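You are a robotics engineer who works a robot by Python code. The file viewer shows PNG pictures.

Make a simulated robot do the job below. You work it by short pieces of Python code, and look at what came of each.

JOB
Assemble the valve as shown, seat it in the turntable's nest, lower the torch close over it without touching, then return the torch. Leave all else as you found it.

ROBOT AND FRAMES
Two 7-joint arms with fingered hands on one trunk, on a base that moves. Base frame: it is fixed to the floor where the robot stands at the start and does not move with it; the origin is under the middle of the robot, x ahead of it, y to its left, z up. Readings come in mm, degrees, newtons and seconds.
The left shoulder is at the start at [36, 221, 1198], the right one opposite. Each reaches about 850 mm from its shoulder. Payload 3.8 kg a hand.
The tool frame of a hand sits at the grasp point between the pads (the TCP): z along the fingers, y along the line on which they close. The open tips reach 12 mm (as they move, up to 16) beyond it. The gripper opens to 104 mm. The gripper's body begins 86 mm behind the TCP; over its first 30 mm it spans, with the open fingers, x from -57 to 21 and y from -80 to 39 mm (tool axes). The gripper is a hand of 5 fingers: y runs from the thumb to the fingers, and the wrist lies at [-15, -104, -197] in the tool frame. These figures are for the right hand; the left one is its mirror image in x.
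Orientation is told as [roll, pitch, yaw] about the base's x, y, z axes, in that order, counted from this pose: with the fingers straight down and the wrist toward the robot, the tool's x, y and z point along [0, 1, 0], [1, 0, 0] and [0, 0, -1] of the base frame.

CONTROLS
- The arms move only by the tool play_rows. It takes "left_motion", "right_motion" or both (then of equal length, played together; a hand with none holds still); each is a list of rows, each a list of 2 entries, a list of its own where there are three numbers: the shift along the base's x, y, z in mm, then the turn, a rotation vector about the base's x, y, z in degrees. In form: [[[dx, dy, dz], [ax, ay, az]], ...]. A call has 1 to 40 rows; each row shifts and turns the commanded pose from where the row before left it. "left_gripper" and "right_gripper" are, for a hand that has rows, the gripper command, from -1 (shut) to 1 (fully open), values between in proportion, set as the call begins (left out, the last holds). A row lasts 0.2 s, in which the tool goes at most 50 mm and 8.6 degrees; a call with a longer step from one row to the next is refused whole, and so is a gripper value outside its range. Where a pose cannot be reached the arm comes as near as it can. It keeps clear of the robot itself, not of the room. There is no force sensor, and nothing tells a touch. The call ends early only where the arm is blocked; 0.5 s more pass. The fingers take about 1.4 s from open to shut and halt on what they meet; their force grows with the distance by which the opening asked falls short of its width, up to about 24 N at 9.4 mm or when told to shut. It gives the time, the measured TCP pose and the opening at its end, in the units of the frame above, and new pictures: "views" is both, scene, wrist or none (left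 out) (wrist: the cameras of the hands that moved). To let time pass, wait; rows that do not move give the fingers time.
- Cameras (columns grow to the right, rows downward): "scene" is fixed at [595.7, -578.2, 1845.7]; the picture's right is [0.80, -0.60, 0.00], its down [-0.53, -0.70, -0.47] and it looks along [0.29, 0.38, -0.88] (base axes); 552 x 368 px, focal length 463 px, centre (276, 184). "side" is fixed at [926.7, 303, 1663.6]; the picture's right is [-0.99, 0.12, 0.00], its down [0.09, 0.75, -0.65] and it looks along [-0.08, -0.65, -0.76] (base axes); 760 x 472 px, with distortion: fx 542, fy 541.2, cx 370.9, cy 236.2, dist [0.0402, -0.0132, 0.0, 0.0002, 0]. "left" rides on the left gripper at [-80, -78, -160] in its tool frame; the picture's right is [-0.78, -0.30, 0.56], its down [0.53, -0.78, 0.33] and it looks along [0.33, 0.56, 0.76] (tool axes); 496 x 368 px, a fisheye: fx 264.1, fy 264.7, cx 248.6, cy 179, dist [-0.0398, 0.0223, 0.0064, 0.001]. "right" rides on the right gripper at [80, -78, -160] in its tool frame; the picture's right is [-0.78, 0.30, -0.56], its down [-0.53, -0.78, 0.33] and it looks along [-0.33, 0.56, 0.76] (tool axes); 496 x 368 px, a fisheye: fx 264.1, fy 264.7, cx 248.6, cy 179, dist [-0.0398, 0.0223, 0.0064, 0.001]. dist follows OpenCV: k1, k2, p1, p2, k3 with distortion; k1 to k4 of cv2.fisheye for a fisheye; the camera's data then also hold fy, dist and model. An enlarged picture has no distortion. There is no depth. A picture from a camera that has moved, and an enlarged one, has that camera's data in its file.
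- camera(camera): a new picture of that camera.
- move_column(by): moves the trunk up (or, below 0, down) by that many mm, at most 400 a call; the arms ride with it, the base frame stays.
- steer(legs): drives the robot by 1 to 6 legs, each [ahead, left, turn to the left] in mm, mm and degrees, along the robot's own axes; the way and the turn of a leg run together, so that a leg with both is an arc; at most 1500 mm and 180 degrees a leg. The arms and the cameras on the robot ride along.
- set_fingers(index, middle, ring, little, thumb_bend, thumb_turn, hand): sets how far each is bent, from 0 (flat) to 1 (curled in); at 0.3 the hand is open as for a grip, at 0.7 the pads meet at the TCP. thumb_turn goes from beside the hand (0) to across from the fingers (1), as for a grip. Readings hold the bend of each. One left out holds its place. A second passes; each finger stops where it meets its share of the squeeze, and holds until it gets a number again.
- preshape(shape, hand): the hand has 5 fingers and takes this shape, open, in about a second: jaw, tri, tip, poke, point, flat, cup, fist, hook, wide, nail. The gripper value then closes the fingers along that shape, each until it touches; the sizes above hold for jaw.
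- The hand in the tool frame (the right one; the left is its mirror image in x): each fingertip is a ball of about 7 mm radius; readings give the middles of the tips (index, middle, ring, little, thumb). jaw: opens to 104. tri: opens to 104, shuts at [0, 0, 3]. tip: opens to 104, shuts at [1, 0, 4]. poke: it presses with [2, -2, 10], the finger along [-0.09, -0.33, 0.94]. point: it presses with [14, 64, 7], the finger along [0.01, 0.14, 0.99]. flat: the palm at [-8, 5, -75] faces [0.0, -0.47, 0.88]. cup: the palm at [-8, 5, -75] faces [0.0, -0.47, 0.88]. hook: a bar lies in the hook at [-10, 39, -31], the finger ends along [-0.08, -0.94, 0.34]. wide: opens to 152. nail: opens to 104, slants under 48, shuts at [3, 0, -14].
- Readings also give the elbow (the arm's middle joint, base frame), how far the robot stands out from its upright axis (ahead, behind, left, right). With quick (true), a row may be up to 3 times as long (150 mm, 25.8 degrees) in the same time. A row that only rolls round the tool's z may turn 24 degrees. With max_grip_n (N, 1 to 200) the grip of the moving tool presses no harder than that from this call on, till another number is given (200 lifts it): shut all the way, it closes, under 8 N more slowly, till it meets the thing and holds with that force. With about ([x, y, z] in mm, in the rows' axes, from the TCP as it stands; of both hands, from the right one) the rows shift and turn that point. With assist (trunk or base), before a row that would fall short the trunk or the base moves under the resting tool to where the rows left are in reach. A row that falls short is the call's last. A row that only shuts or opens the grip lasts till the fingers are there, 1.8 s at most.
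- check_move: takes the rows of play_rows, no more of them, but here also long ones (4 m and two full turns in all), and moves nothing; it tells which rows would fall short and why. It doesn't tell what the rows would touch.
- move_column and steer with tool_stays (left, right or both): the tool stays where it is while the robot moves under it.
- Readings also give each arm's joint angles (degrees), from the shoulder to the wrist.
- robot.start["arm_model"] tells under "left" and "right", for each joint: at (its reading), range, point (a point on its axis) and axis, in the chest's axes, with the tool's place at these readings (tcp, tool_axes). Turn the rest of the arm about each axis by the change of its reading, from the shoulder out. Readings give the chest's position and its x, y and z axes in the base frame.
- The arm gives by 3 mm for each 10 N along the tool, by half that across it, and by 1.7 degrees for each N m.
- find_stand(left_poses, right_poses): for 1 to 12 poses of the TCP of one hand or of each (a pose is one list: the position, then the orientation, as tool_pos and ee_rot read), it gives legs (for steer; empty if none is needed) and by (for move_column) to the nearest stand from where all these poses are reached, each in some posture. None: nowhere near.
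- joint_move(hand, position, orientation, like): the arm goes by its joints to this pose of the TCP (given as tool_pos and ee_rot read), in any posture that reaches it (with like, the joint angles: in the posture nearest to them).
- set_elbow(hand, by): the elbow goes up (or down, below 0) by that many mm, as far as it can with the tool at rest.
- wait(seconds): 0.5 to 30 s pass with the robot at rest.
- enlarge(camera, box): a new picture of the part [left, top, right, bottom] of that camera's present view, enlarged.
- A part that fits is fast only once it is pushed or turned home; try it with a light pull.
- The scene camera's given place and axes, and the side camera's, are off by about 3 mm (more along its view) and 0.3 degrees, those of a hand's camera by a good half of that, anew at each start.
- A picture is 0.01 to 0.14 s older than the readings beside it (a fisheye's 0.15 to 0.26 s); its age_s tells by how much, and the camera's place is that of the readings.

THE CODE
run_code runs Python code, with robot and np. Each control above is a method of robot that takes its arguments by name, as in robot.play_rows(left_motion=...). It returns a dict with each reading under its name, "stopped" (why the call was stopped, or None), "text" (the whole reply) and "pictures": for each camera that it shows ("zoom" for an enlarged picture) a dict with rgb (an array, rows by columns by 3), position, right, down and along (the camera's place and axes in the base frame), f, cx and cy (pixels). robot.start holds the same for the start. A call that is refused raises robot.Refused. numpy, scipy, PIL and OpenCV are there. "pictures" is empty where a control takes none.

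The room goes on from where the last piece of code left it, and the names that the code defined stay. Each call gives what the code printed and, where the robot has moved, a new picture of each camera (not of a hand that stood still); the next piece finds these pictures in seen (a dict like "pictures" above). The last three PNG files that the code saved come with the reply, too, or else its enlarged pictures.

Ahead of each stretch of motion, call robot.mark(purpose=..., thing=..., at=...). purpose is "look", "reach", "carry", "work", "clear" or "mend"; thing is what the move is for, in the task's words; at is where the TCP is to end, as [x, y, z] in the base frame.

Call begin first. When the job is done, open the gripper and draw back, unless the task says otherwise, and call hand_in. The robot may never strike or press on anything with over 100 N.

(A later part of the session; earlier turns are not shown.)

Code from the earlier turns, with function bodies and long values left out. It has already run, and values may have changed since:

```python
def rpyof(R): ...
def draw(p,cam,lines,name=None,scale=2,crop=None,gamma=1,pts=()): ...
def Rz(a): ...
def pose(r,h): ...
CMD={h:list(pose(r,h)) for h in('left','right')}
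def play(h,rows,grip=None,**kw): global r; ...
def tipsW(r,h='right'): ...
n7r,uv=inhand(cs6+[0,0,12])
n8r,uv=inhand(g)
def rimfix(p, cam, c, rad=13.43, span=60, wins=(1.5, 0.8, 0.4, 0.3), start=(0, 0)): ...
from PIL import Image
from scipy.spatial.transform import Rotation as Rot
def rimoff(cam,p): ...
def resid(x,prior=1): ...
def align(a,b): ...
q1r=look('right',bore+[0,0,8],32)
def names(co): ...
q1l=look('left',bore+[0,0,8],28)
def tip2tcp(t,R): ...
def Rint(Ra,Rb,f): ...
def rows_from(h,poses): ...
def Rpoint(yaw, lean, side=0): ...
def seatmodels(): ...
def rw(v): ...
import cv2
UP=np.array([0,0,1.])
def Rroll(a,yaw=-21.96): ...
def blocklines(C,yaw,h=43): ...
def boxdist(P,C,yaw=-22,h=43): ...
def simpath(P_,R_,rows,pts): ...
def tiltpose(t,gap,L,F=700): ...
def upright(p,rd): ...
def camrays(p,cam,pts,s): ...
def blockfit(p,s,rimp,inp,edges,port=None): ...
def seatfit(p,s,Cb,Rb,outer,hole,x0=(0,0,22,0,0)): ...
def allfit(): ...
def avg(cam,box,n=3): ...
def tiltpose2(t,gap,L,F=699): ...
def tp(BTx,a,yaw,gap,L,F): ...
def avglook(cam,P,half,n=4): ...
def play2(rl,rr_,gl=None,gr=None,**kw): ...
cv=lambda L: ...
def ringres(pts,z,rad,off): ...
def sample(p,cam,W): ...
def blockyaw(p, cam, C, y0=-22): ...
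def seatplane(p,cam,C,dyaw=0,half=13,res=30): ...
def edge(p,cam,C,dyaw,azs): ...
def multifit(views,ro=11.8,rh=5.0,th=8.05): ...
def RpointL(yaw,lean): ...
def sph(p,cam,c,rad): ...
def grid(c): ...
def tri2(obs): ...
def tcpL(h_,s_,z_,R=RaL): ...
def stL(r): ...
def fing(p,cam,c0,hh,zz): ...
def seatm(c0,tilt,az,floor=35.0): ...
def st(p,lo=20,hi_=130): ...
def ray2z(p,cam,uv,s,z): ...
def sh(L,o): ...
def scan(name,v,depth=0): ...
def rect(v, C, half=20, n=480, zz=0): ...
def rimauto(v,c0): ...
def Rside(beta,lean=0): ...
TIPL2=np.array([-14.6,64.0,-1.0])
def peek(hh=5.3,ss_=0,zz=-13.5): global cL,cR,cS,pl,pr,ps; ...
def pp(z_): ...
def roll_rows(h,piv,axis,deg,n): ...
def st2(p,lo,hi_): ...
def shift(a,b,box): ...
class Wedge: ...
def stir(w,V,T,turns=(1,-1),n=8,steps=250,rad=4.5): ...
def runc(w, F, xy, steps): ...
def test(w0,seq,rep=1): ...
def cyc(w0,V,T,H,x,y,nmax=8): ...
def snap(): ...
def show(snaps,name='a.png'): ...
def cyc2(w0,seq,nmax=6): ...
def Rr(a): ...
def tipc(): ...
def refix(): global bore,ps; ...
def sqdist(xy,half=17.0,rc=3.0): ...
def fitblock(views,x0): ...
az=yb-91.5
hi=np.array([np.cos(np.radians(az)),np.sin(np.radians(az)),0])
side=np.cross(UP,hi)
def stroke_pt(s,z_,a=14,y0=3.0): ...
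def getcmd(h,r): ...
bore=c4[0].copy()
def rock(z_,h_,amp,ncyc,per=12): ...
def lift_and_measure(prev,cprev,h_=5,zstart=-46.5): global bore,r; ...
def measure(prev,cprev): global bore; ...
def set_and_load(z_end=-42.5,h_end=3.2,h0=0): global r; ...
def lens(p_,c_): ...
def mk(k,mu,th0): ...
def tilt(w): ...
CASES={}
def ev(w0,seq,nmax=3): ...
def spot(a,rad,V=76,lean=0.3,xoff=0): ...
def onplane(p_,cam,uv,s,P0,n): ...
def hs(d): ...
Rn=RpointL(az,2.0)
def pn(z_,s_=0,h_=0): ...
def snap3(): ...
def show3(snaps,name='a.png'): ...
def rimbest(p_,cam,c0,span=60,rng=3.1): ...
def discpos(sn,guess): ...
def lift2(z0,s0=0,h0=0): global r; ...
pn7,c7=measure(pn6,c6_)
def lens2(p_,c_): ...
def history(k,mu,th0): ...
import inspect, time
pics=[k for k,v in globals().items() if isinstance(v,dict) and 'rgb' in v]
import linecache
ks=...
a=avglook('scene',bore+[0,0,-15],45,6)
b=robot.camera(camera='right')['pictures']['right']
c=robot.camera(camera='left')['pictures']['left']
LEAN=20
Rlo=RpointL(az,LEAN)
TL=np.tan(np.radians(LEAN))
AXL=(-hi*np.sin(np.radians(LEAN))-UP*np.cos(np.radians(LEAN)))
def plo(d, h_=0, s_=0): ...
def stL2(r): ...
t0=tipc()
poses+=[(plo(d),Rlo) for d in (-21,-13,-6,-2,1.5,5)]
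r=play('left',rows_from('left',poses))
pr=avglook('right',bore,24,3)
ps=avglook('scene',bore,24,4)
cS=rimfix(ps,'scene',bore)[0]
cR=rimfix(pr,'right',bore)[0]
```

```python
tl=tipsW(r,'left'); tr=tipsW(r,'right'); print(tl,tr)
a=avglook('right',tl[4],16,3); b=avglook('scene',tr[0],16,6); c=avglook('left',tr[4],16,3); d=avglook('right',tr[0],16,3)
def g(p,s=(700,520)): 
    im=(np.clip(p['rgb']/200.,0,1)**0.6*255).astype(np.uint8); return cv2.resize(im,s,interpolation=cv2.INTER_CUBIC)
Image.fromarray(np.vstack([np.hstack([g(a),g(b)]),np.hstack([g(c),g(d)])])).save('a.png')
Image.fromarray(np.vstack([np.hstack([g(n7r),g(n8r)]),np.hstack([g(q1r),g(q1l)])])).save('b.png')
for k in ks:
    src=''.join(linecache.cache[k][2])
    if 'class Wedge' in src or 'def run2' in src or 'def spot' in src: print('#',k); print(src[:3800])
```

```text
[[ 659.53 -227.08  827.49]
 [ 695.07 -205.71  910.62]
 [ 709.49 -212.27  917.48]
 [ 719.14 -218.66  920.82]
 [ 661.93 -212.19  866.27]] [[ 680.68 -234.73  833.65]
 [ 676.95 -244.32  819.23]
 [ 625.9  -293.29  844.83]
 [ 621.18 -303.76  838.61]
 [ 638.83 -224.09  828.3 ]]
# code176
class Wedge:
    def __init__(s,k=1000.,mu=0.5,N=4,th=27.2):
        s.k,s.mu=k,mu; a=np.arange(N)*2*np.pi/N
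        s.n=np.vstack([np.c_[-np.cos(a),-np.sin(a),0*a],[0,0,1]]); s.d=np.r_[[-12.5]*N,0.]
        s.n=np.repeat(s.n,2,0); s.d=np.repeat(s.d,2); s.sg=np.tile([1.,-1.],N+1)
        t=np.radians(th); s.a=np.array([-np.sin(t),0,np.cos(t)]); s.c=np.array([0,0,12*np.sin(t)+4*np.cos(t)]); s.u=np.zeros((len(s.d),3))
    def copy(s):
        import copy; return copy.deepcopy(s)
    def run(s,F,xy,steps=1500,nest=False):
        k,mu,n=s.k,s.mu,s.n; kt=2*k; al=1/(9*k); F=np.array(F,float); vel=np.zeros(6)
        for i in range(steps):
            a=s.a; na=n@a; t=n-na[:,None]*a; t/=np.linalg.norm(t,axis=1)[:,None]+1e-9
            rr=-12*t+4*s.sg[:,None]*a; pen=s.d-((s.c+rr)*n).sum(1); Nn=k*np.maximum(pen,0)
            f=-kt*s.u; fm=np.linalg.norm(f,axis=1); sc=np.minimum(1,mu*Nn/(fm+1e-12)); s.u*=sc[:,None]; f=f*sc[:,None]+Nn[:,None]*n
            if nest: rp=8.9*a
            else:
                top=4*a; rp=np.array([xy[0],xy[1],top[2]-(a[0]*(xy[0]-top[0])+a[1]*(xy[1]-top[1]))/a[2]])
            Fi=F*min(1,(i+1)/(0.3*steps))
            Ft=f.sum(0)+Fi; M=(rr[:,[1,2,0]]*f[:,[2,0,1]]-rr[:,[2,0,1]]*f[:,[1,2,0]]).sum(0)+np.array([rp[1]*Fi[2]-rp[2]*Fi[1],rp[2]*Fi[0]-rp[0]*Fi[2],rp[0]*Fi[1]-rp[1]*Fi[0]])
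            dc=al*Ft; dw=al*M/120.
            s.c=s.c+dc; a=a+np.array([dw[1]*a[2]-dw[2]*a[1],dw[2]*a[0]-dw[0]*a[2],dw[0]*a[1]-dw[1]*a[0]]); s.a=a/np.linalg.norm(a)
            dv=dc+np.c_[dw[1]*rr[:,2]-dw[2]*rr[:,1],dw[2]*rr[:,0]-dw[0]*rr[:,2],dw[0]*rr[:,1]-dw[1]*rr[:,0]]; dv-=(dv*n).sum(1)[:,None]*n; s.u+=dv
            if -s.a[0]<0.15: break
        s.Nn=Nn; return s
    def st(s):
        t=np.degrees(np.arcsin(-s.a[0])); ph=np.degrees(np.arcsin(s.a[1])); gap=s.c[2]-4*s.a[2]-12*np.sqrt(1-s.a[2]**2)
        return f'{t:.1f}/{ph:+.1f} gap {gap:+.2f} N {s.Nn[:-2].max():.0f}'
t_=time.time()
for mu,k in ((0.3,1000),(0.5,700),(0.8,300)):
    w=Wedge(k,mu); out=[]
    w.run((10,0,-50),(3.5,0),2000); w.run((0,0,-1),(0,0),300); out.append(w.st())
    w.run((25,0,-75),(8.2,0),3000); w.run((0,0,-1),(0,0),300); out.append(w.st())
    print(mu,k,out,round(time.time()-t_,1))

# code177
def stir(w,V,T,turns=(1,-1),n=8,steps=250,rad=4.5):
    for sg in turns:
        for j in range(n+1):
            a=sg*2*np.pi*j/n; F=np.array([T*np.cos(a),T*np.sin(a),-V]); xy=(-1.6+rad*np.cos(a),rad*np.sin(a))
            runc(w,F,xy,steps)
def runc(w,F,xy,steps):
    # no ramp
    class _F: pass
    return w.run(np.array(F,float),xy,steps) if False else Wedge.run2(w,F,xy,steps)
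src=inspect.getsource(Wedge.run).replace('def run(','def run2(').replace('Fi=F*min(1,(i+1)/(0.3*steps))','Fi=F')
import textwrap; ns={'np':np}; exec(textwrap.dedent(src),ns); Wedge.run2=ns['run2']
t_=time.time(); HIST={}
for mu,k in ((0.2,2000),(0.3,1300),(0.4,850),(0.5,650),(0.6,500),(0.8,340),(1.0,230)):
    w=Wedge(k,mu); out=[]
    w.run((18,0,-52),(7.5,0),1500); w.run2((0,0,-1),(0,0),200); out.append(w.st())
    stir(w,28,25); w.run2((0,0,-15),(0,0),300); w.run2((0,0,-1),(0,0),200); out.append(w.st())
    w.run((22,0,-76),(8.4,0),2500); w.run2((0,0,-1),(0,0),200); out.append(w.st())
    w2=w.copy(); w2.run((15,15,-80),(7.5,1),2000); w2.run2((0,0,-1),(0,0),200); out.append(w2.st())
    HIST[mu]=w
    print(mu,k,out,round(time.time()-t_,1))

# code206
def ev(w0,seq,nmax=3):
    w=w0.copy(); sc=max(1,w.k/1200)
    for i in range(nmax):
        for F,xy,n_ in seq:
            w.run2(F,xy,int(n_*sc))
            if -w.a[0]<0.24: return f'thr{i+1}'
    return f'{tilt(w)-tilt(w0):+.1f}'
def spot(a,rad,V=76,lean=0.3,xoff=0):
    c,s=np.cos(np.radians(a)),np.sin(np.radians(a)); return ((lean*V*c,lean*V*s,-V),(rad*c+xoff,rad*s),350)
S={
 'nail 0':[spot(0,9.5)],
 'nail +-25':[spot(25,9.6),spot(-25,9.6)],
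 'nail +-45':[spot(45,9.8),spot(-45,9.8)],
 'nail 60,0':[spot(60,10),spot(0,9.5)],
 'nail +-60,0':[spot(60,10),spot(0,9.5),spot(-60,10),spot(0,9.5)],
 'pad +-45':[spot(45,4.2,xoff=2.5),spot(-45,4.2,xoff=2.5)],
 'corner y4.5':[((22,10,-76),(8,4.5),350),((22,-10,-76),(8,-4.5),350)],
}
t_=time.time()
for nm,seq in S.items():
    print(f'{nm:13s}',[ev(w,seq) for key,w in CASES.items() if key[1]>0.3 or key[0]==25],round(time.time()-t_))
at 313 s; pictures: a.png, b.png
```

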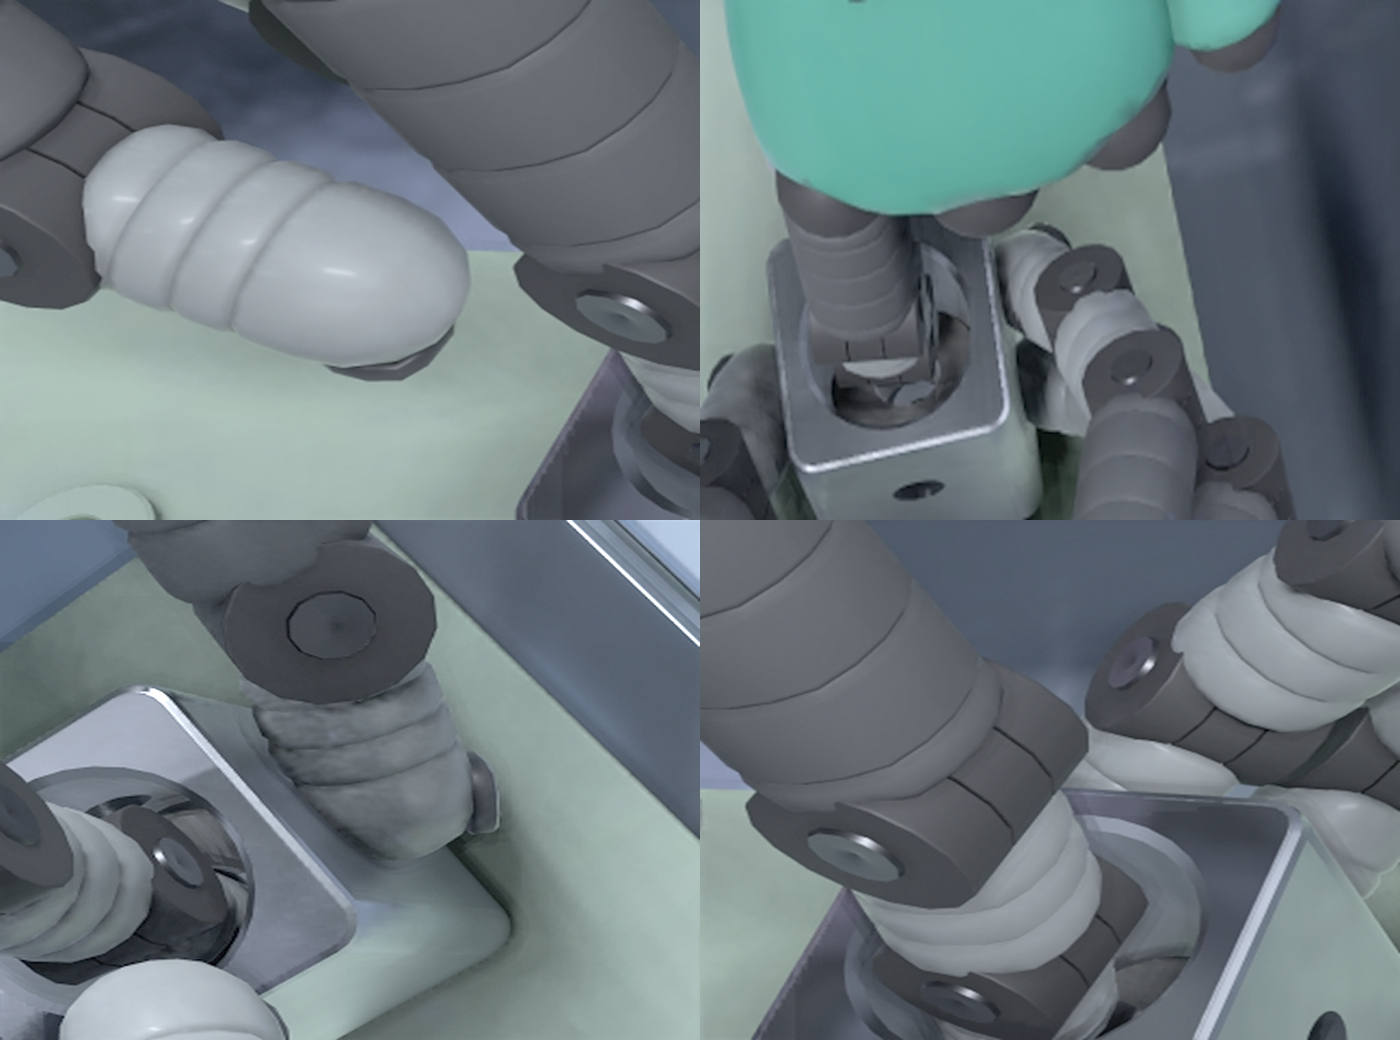

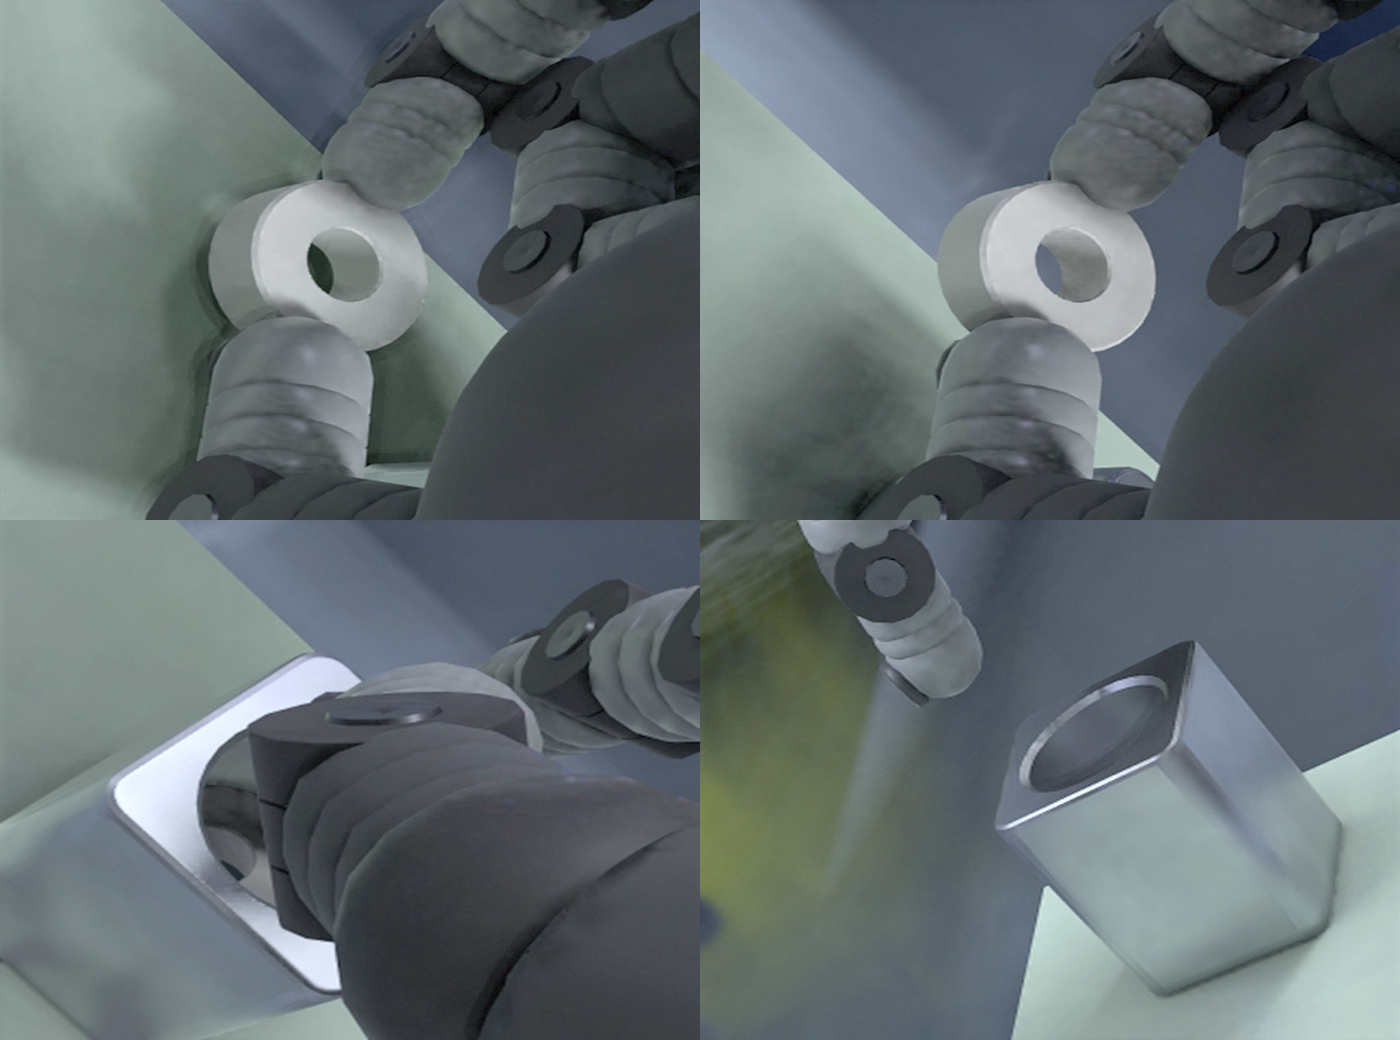

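```python
print({k:(round(tilt(w),1),round(w.k),w.mu) for k,w in CASES.items()})
S={
 'nail 0':[spot(0,9.5)],
 'corner 8,5.5':[((22,8,-78),(8,5.5),350),((22,-8,-78),(8,-5.5),350)],
 'corner 9,3.5':[((22,8,-78),(9,3.5),350),((22,-8,-78),(9,-3.5),350)],
 'n65 / corner':[spot(65,10,78),((22,-8,-78),(8,-5),350)],
 'n45 / n-25':[spot(45,9.8,78),spot(-25,9.6,78)],
 'n+-45':[spot(45,9.8,78),spot(-45,9.8,78)],
}
t_=time.time()
for nm,seq in S.items():
    print(f'{nm:13s}',[ev(w,seq,4) for key,w in CASES.items()],round(time.time()-t_))
    if time.time()-t_>50: break
```

```text
{(25, 0.25): (np.float64(22.6), 3157, 0.25), (25, 0.5): (np.float64(22.6), 1437, 0.5), (25, 0.8): (np.float64(22.7), 776, 0.8), (23.5, 0.25): (np.float64(21.0), 4762, 0.25), (23.5, 0.5): (np.float64(21.1), 2167, 0.5), (23.5, 0.8): (np.float64(21.2), 1131, 0.8)}
nail 0        ['-0.4', '-0.6', '-0.8', '-0.6', '-0.6', '-0.9'] 8
corner 8,5.5  ['-2.0', '-2.8', 'thr3', 'thr3', 'thr3', 'thr2'] 18
corner 9,3.5  ['-1.6', '-3.1', 'thr3', 'thr3', 'thr3', 'thr2'] 27
n65 / corner  ['-2.1', '-4.6', 'thr4', 'thr3', 'thr3', 'thr2'] 35
n45 / n-25    ['-3.0', 'thr4', 'thr3', 'thr3', 'thr2', 'thr2'] 43
n+-45         ['-1.3', '-3.1', 'thr3', 'thr4', 'thr3', 'thr2'] 55
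at 313 s; pictures: none, as the robot has not moved
```

```python
def pc(a,d,h0=2.4,s0=4.2):
    Q=Rot.from_rotvec(np.radians(a)*hi).as_matrix(); dd=max(0,d-1)
    t=bore+hi*h0+side*(0.3+np.sign(a)*s0)+UP*(-14.5)+Q@(-0.05*dd*hi-0.05*dd*side-d*UP)
    R_=Q@Rn; return (t-R_@TIPL2,R_)
def stL3(r,a):
    Q=Rot.from_rotvec(np.radians(a)*hi).as_matrix()
    P,R=pose(r,'left'); d=P-CMD['left'][0]; w=np.degrees(Rot.from_matrix(R@CMD['left'][1].T).as_rotvec())
    t=tipsW(r,'left')[0]-bore; tm=P+R@TIPL2-bore
    print(' defl hi/side/z',np.round([d@hi,d@side,d[2]],1),'rot',np.round([w@hi,w@side,w[2]],1),'| tip read',np.round([t@hi,t@side,t[2]],1),'rigid',np.round([tm@hi,tm@side,tm[2]],1),'F~',round((d@(Q@UP))/0.3),'bend',r['left_bend'][0])
RA=Rr(12)
poses=[(plo(-3),Rlo)]
for f,tt in ((0.3,(-1.8,0.8,-8)),(0.62,(-0.3,1.8,-7)),(0.9,(1.4,3,-8))):
    Rf=Rint(Rlo,RA,f); poses.append((tcpL(*tt,Rf),Rf))
poses+=[pc(12,d) for d in (-4,-1.5,1,4,8)]
robot.mark(purpose='mend',thing='tilted seat in the valve block',at=[float(v) for v in pc(12,29.5)[0]])
r=play('left',rows_from('left',poses)); stL3(r,12)
ps=avglook('scene',bore,24,4); pr=avglook('right',bore,24,2)
Image.fromarray(np.hstack([g(ps,(828,552)),g(pr,(744,552))])).save('a.png')
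```

```text
t 315.2 stop None | cmd [ 699.33 -185.52  836.07] [  12.76    9.82 -113.45] | read [ 698.2 -185.4  843.8] [12.7, 8.6, -114.0] gap 95.9
 tips [[-13.9, 61.3, 0.6], [9.6, -6.7, -57.1], [25.5, -10.1, -62.9], [37.0, -10.2, -66.5], [-17.9, 31.7, -27.5]] q [43.6, 14.3, -76.1, 80.4, 51.0, -52.5, -36.4]
 defl hi/side/z [ 0.4 -1.1  7.7] rot [-0.  -1.2 -0.5] | tip read [ -0.3   5.1 -14.3] rigid [  2.6   4.1 -13.3] F~ 26 bend 0.31
at 315 s; pictures: scene, left, side, a.png
```

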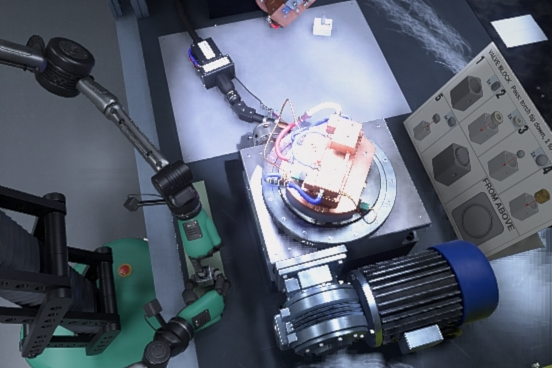

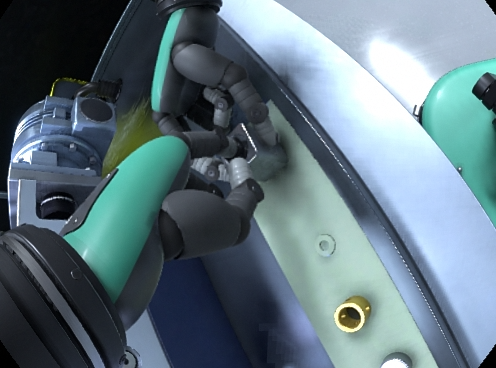

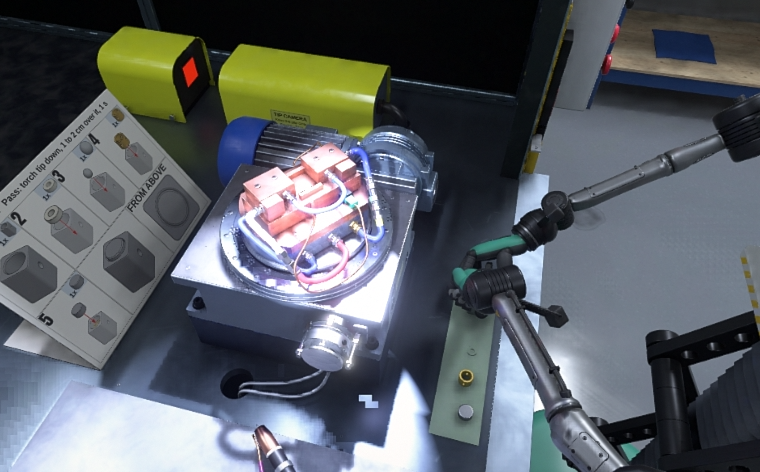

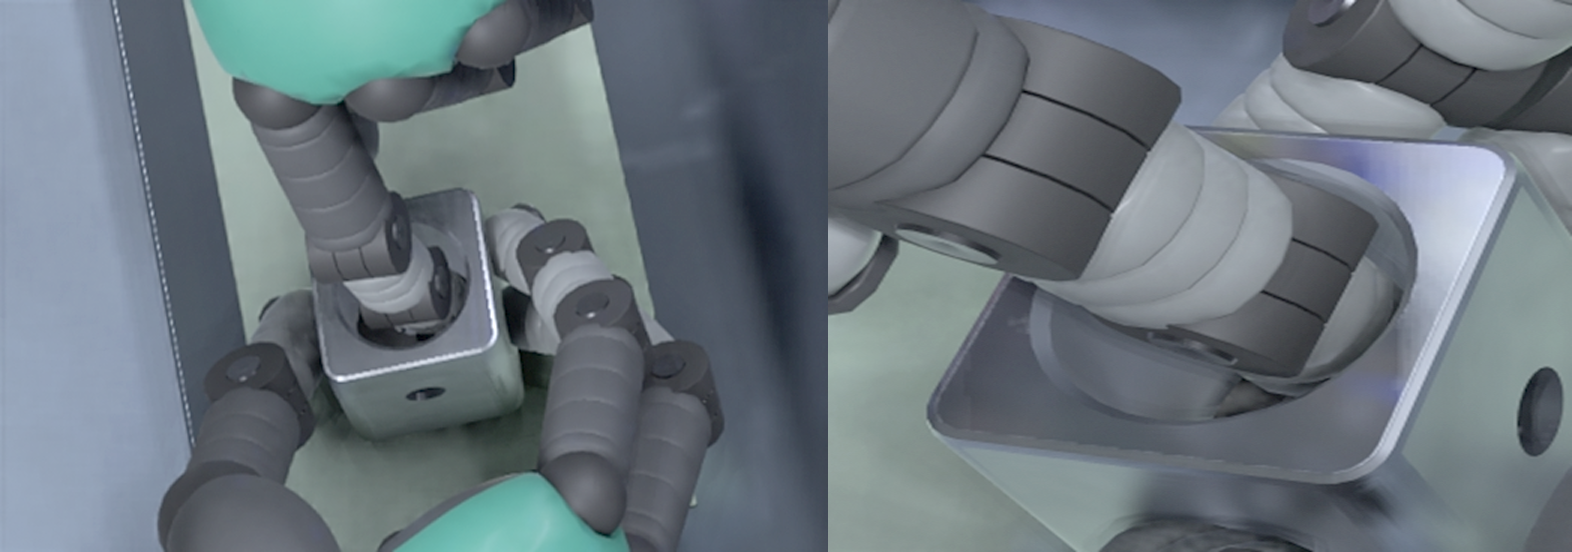

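```python
r=play('left',rows_from('left',[pc(12,d) for d in (12,16,19,21,22)])); stL3(r,12)
```

```text
t 316.7 stop None | cmd [ 701.64 -185.85  822.23] [  12.76    9.82 -113.45] | read [ 699.3 -186.9  839.5] [12.1, 5.6, -114.4] gap 95.9
 tips [[-14.8, 59.7, 0.8], [9.6, -6.7, -57.1], [25.5, -10.1, -62.9], [37.0, -10.2, -66.5], [-17.9, 31.7, -27.5]] q [42.9, 14.8, -75.0, 78.8, 55.1, -49.7, -40.8]
 defl hi/side/z [ 2.  -1.7 17.3] rot [-0.5 -4.2 -0.9] | tip read [ -0.5   5.4 -15.5] rigid [  3.9   5.3 -14.2] F~ 57 bend 0.31
at 317 s; pictures: scene, left, side
```

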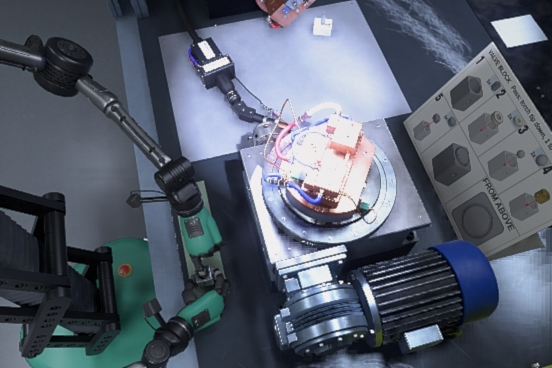

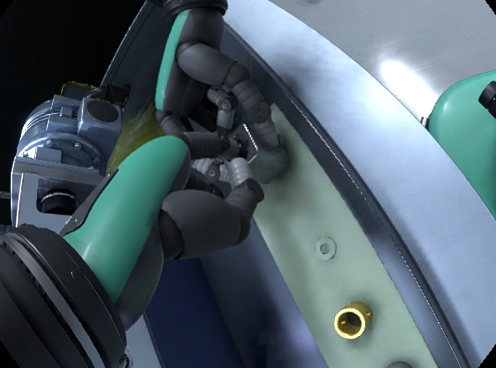

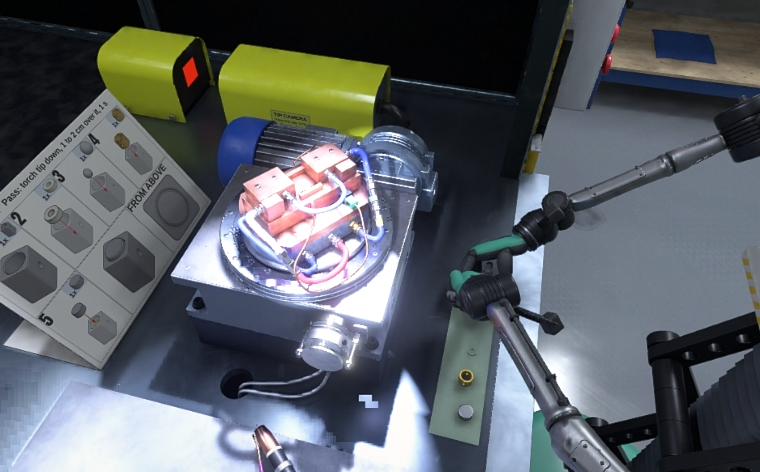

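```python
r=play('left',rows_from('left',[pc(12,d) for d in (24.5,26.5,28,29,29.7,30)])); stL3(r,12)
ps=avglook('scene',bore,24,4); pr=avglook('right',bore,24,2)
Image.fromarray(np.hstack([g(ps,(828,552)),g(pr,(744,552))])).save('a.png')
```

```text
t 318.1 stop stopped in row 5 (left hand): the arm was blocked; the commanded pose is now the measured one | cmd [ 702.96 -186.04  814.32] [  12.76    9.82 -113.45] | read [ 700.9 -189.6  837.8] [11.6, 3.6, -115.7] gap 0.0
 tips [[-12.8, 66.3, -0.6], [9.6, -6.7, -57.1], [25.5, -10.1, -62.9], [37.0, -10.2, -66.5], [-17.9, 31.7, -27.5]] q [42.2, 15.8, -74.1, 78.7, 58.3, -48.1, -44.6]
clock: 318.1
left_tool_pos: [700.9, -189.6, 837.8]
left_ee_rot: [11.6, 3.6, -115.7]
left_finger_gap: 0.0
left_shape: point
left_bend: [0.26, 1.0, 1.0, 1.0, 1.0, 0.87]
left_fingertips: [[-12.8, 66.3, -0.6], [9.6, -6.7, -57.1], [25.5, -10.1, -62.9], [37.0, -10.2, -66.5], [-17.9, 31.7, -27.5]]
left_joint angles: [42.2, 15.8, -74.1, 78.7, 58.3, -48.1, -44.6]
left_elbow: [649.4, 220.9, 1112.9]
right_tool_pos: [659.1, -238.4, 827.4]
right_ee_rot: [55.4, -0.5, -24.3]
right_finger_gap: 27.7
right_shape: tri
right_bend: [0.6, 0.6, 1.0, 1.0, 0.58, 1.0]
right_fingertips: [[8.3, 21.0, 4.5], [-8.0, 20.2, 3.5], [-24.9, -5.3, -64.5], [-36.5, -5.4, -70.5], [1.4, -23.0, 2.9]]
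right_joint angles: [-6.9, 43.2, -29.6, 89.5, 122.7, -18.8, -29.2]
right_elbow: [210.7, -340.5, 1097.4]
left joints allow a turn about the tool's z of: [70.0, -100.0]
trunk travel left (down, up): [-393.0, 64.0]
robot x, y, heading: [352.3, 44.7, -21.3]
stands out: [453.0, 373.0, 363.0, 488.0]
chest position: [328.6, 52.1, 1322.4]
chest axes: [[0.9301, -0.3671, -0.0122], [0.3671, 0.9302, 0.0003], [0.0113, -0.0048, 0.9999]]
stopped in row 5 (left hand): the arm was blocked; the commanded pose is now the measured one
 defl hi/side/z [ 4.1 -0.3 23.5] rot [-1.  -6.2 -2.1] | tip read [  7.9   8.3 -13.7] rigid [  5.6   6.5 -13.5] F~ 77 bend 0.26
at 318 s; pictures: scene, right, left, side, a.png
```

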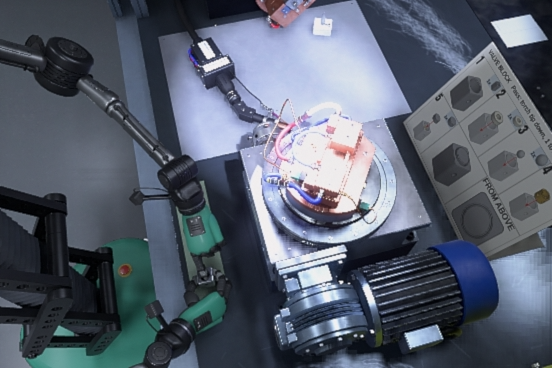

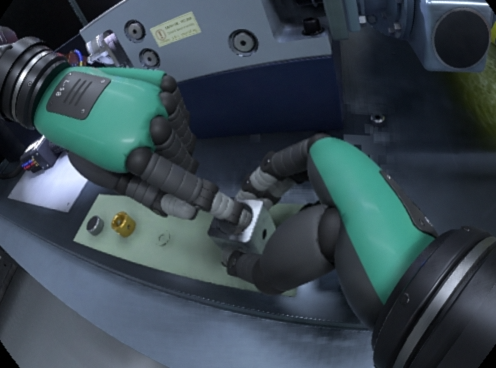

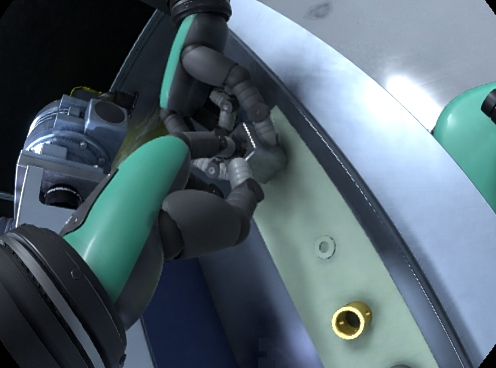

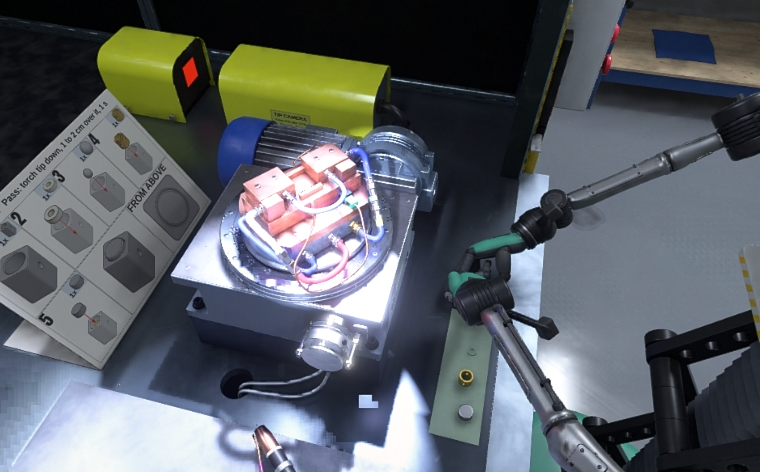

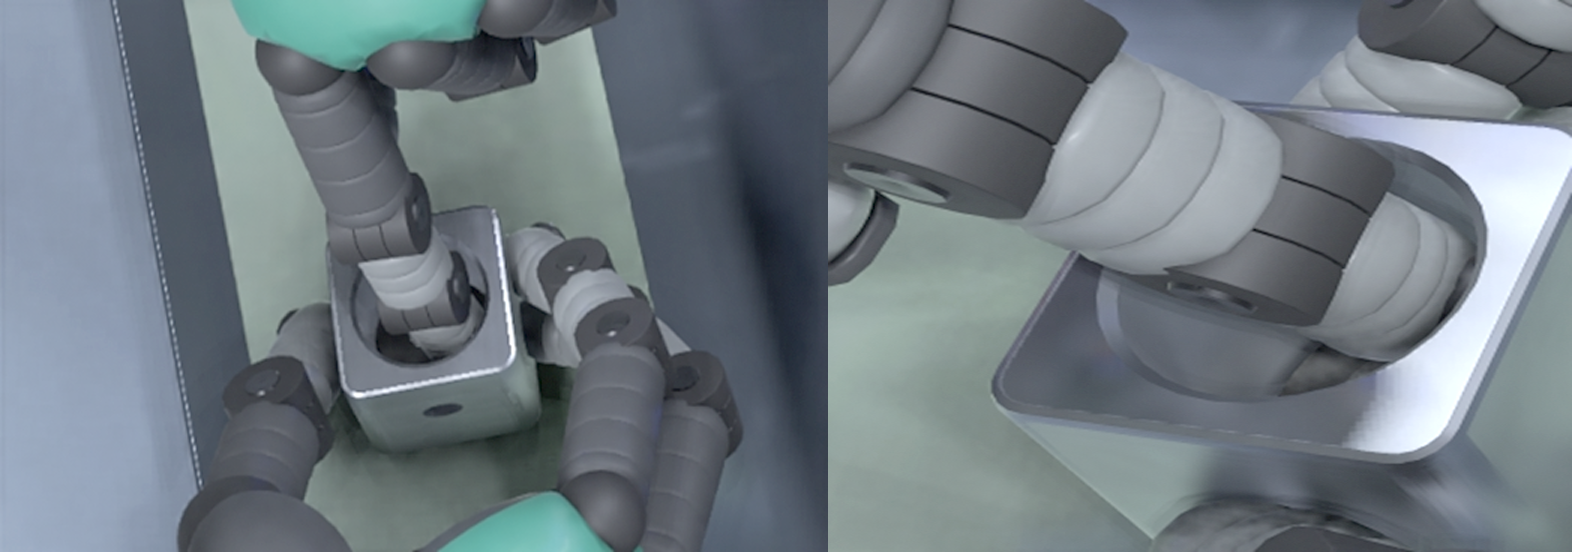

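```python
for h in('left','right'):
    P_,R_=pose(r,h); CMD[h]=[P_.copy(),R_.copy()]
c_=rimauto(avglook('scene',bore,20,6),bore+hi*3+side*3); print(c_,(c_[0]-bore)@hi,(c_[0]-bore)@side)
print(tipc())
```

```text
(array([ 657.84, -237.95,  845.34]), np.float64(0.010075401209863286)) 4.078220336463671 3.1567023690906812
[  5.6    6.48 -13.51]
at 318 s; pictures: 1579_zoom.png, 1580_zoom.png, 1581_zoom.png
```

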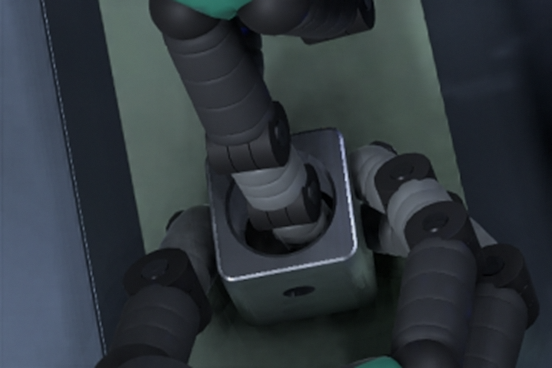

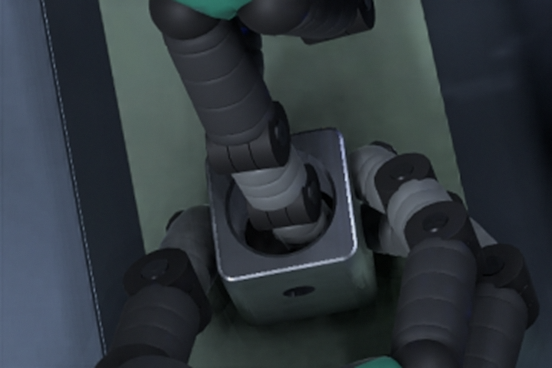

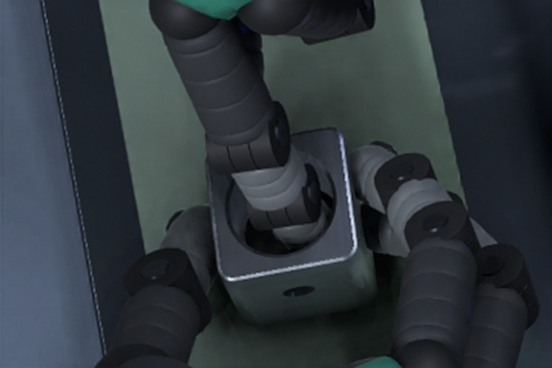

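```python
bore=c_[0].copy(); Rc=CMD['left'][1].copy(); t0=tipc(); print(t0)
RB=Rr(-12); poses=[]
for f,tt in ((0.05,(t0[0]-1,t0[1]-0.8,-9.5)),(0.25,(0.3,1.2,-3)),(0.5,(-0.3,0.5,6)),(0.78,(-3.5,0,15)),(1,(-7,0,20))):
    Rf=Rint(Rc,RB,f); poses.append((tcpL(*tt,Rf),Rf))
robot.mark(purpose='mend',thing='tilted seat in the valve block',at=[float(v) for v in poses[-1][0]])
r=play('left',rows_from('left',poses)); stL3(r,-12)
pn8,c8=measure(pn7,c7); print(lens2(pn7,c7),lens2(pn8,c8))
```

```text
[  1.52   3.32 -13.51]
t 319.5 stop None | cmd [ 702.95 -181.74  872.41] [ -11.6     9.84 -117.67] | read [ 703.6 -182.   870.5] [-11.3, 11.1, -117.7] gap 95.8
 tips [[-14.9, 62.9, -0.4], [9.6, -6.7, -57.1], [25.5, -10.1, -62.9], [37.0, -10.2, -66.5], [-17.9, 31.7, -27.5]] q [51.2, 4.0, -70.0, 58.4, 75.0, -71.4, -47.4]
 defl hi/side/z [-0.   0.7 -1.9] rot [ 0.3  1.3 -0.1] | tip read [-8.4  0.3 16.3] rigid [-7.2  0.6 16.6] F~ -6 bend 0.29
(array([ 657.9 , -237.03,  845.34]), np.float64(0.010691425477346223)) -0.8515711969601681 -0.34998565903130097
Traceback (most recent call last):
  File "code227", line 8, in <module>
    pn8,c8=measure(pn7,c7); print(lens2(pn7,c7),lens2(pn8,c8))
                                  ~~~~~^^^^^^^^
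  File "code213", line 9, in lens2
    va,_,_,im=lens(p_,c_); d=im[...,2]-im[...,0]; lum=im.mean(2); tops=[];bots=[]; xs=np.arange(215,300,6)
              ~~~~^^^^^^^
  File "code204", line 4, in lens
    v=cor(p_,'scene')['position']-c_; u1=np.r_[v[:2]/np.linalg.norm(v[:2]),0]; u2=np.cross(UP,u1); va=np.degrees(np.arctan2(np.linalg.norm(v[:2]),v[2]))
      ~~~~~~~~~~~~~~~~~~~~~~~~~~~^~~
ValueError: setting an array element with a sequence. The requested array has an inhomogeneous shape after 1 dimensions. The detected shape was (2,) + inhomogeneous part.
at 320 s; pictures: scene, left, side, a.png
```

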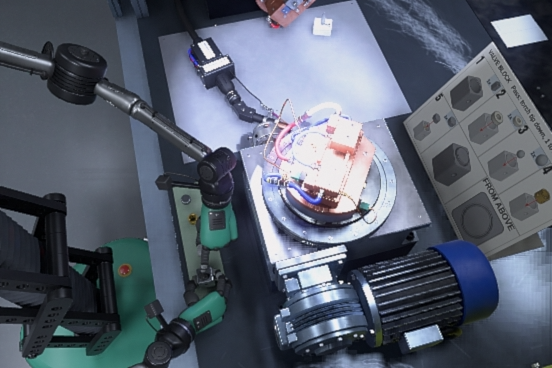

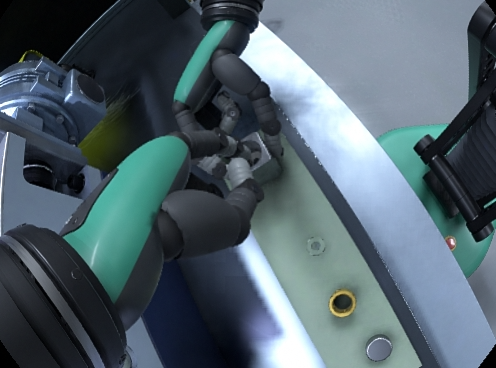

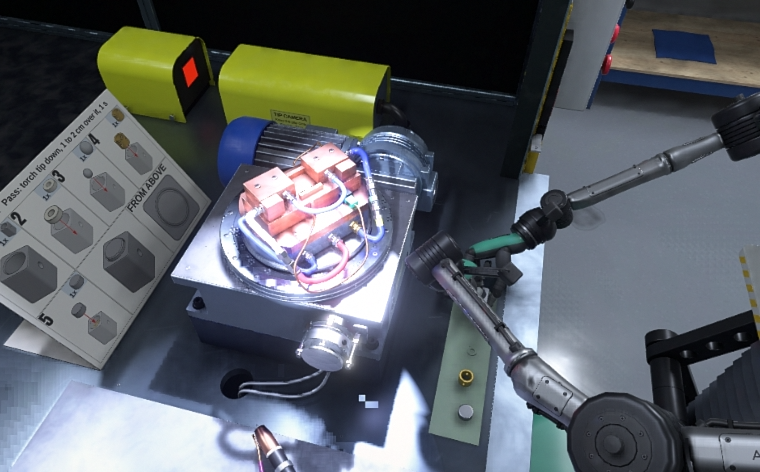

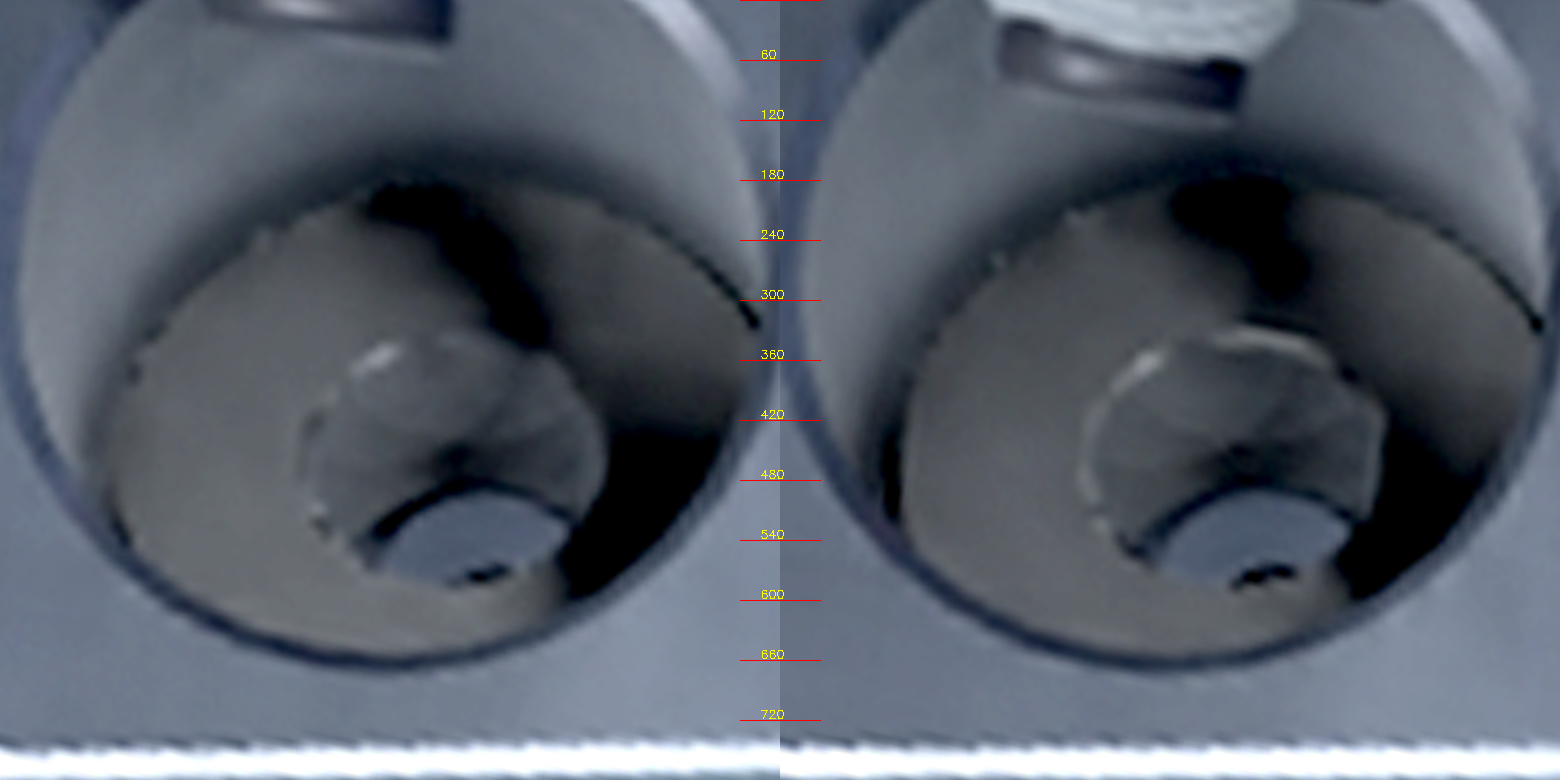

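```python
print(lens2(pn7,c7[0]),lens2(pn8,c8[0]))
a=avglook('scene',bore+[0,0,-10],15,16); b=avglook('right',bore+[0,0,-8],18,6); c=avglook('left',bore+[0,0,-8],18,6)
def g2(p,lo=10,hi_=130,s=None,gam=0.7):
    im=(np.clip((p['rgb'].astype(float)-lo)/(hi_-lo),0,1)**gam*255).astype(np.uint8)
    return im if s is None else cv2.resize(im,None,fx=s,fy=s,interpolation=cv2.INTER_CUBIC)
Image.fromarray(g2(a,10,100,3)).save('a.png'); Image.fromarray(g2(b,10,150,2.6)).save('b.png'); Image.fromarray(g2(c,10,150,2.6)).save('c.png')
```

```text
(np.float64(21.73), np.float64(7.95), np.float64(10.71), np.float64(0.11)) (np.float64(21.97), np.float64(7.9), np.float64(10.64), np.float64(0.15))
at 320 s; pictures: a.png, b.png, c.png
```

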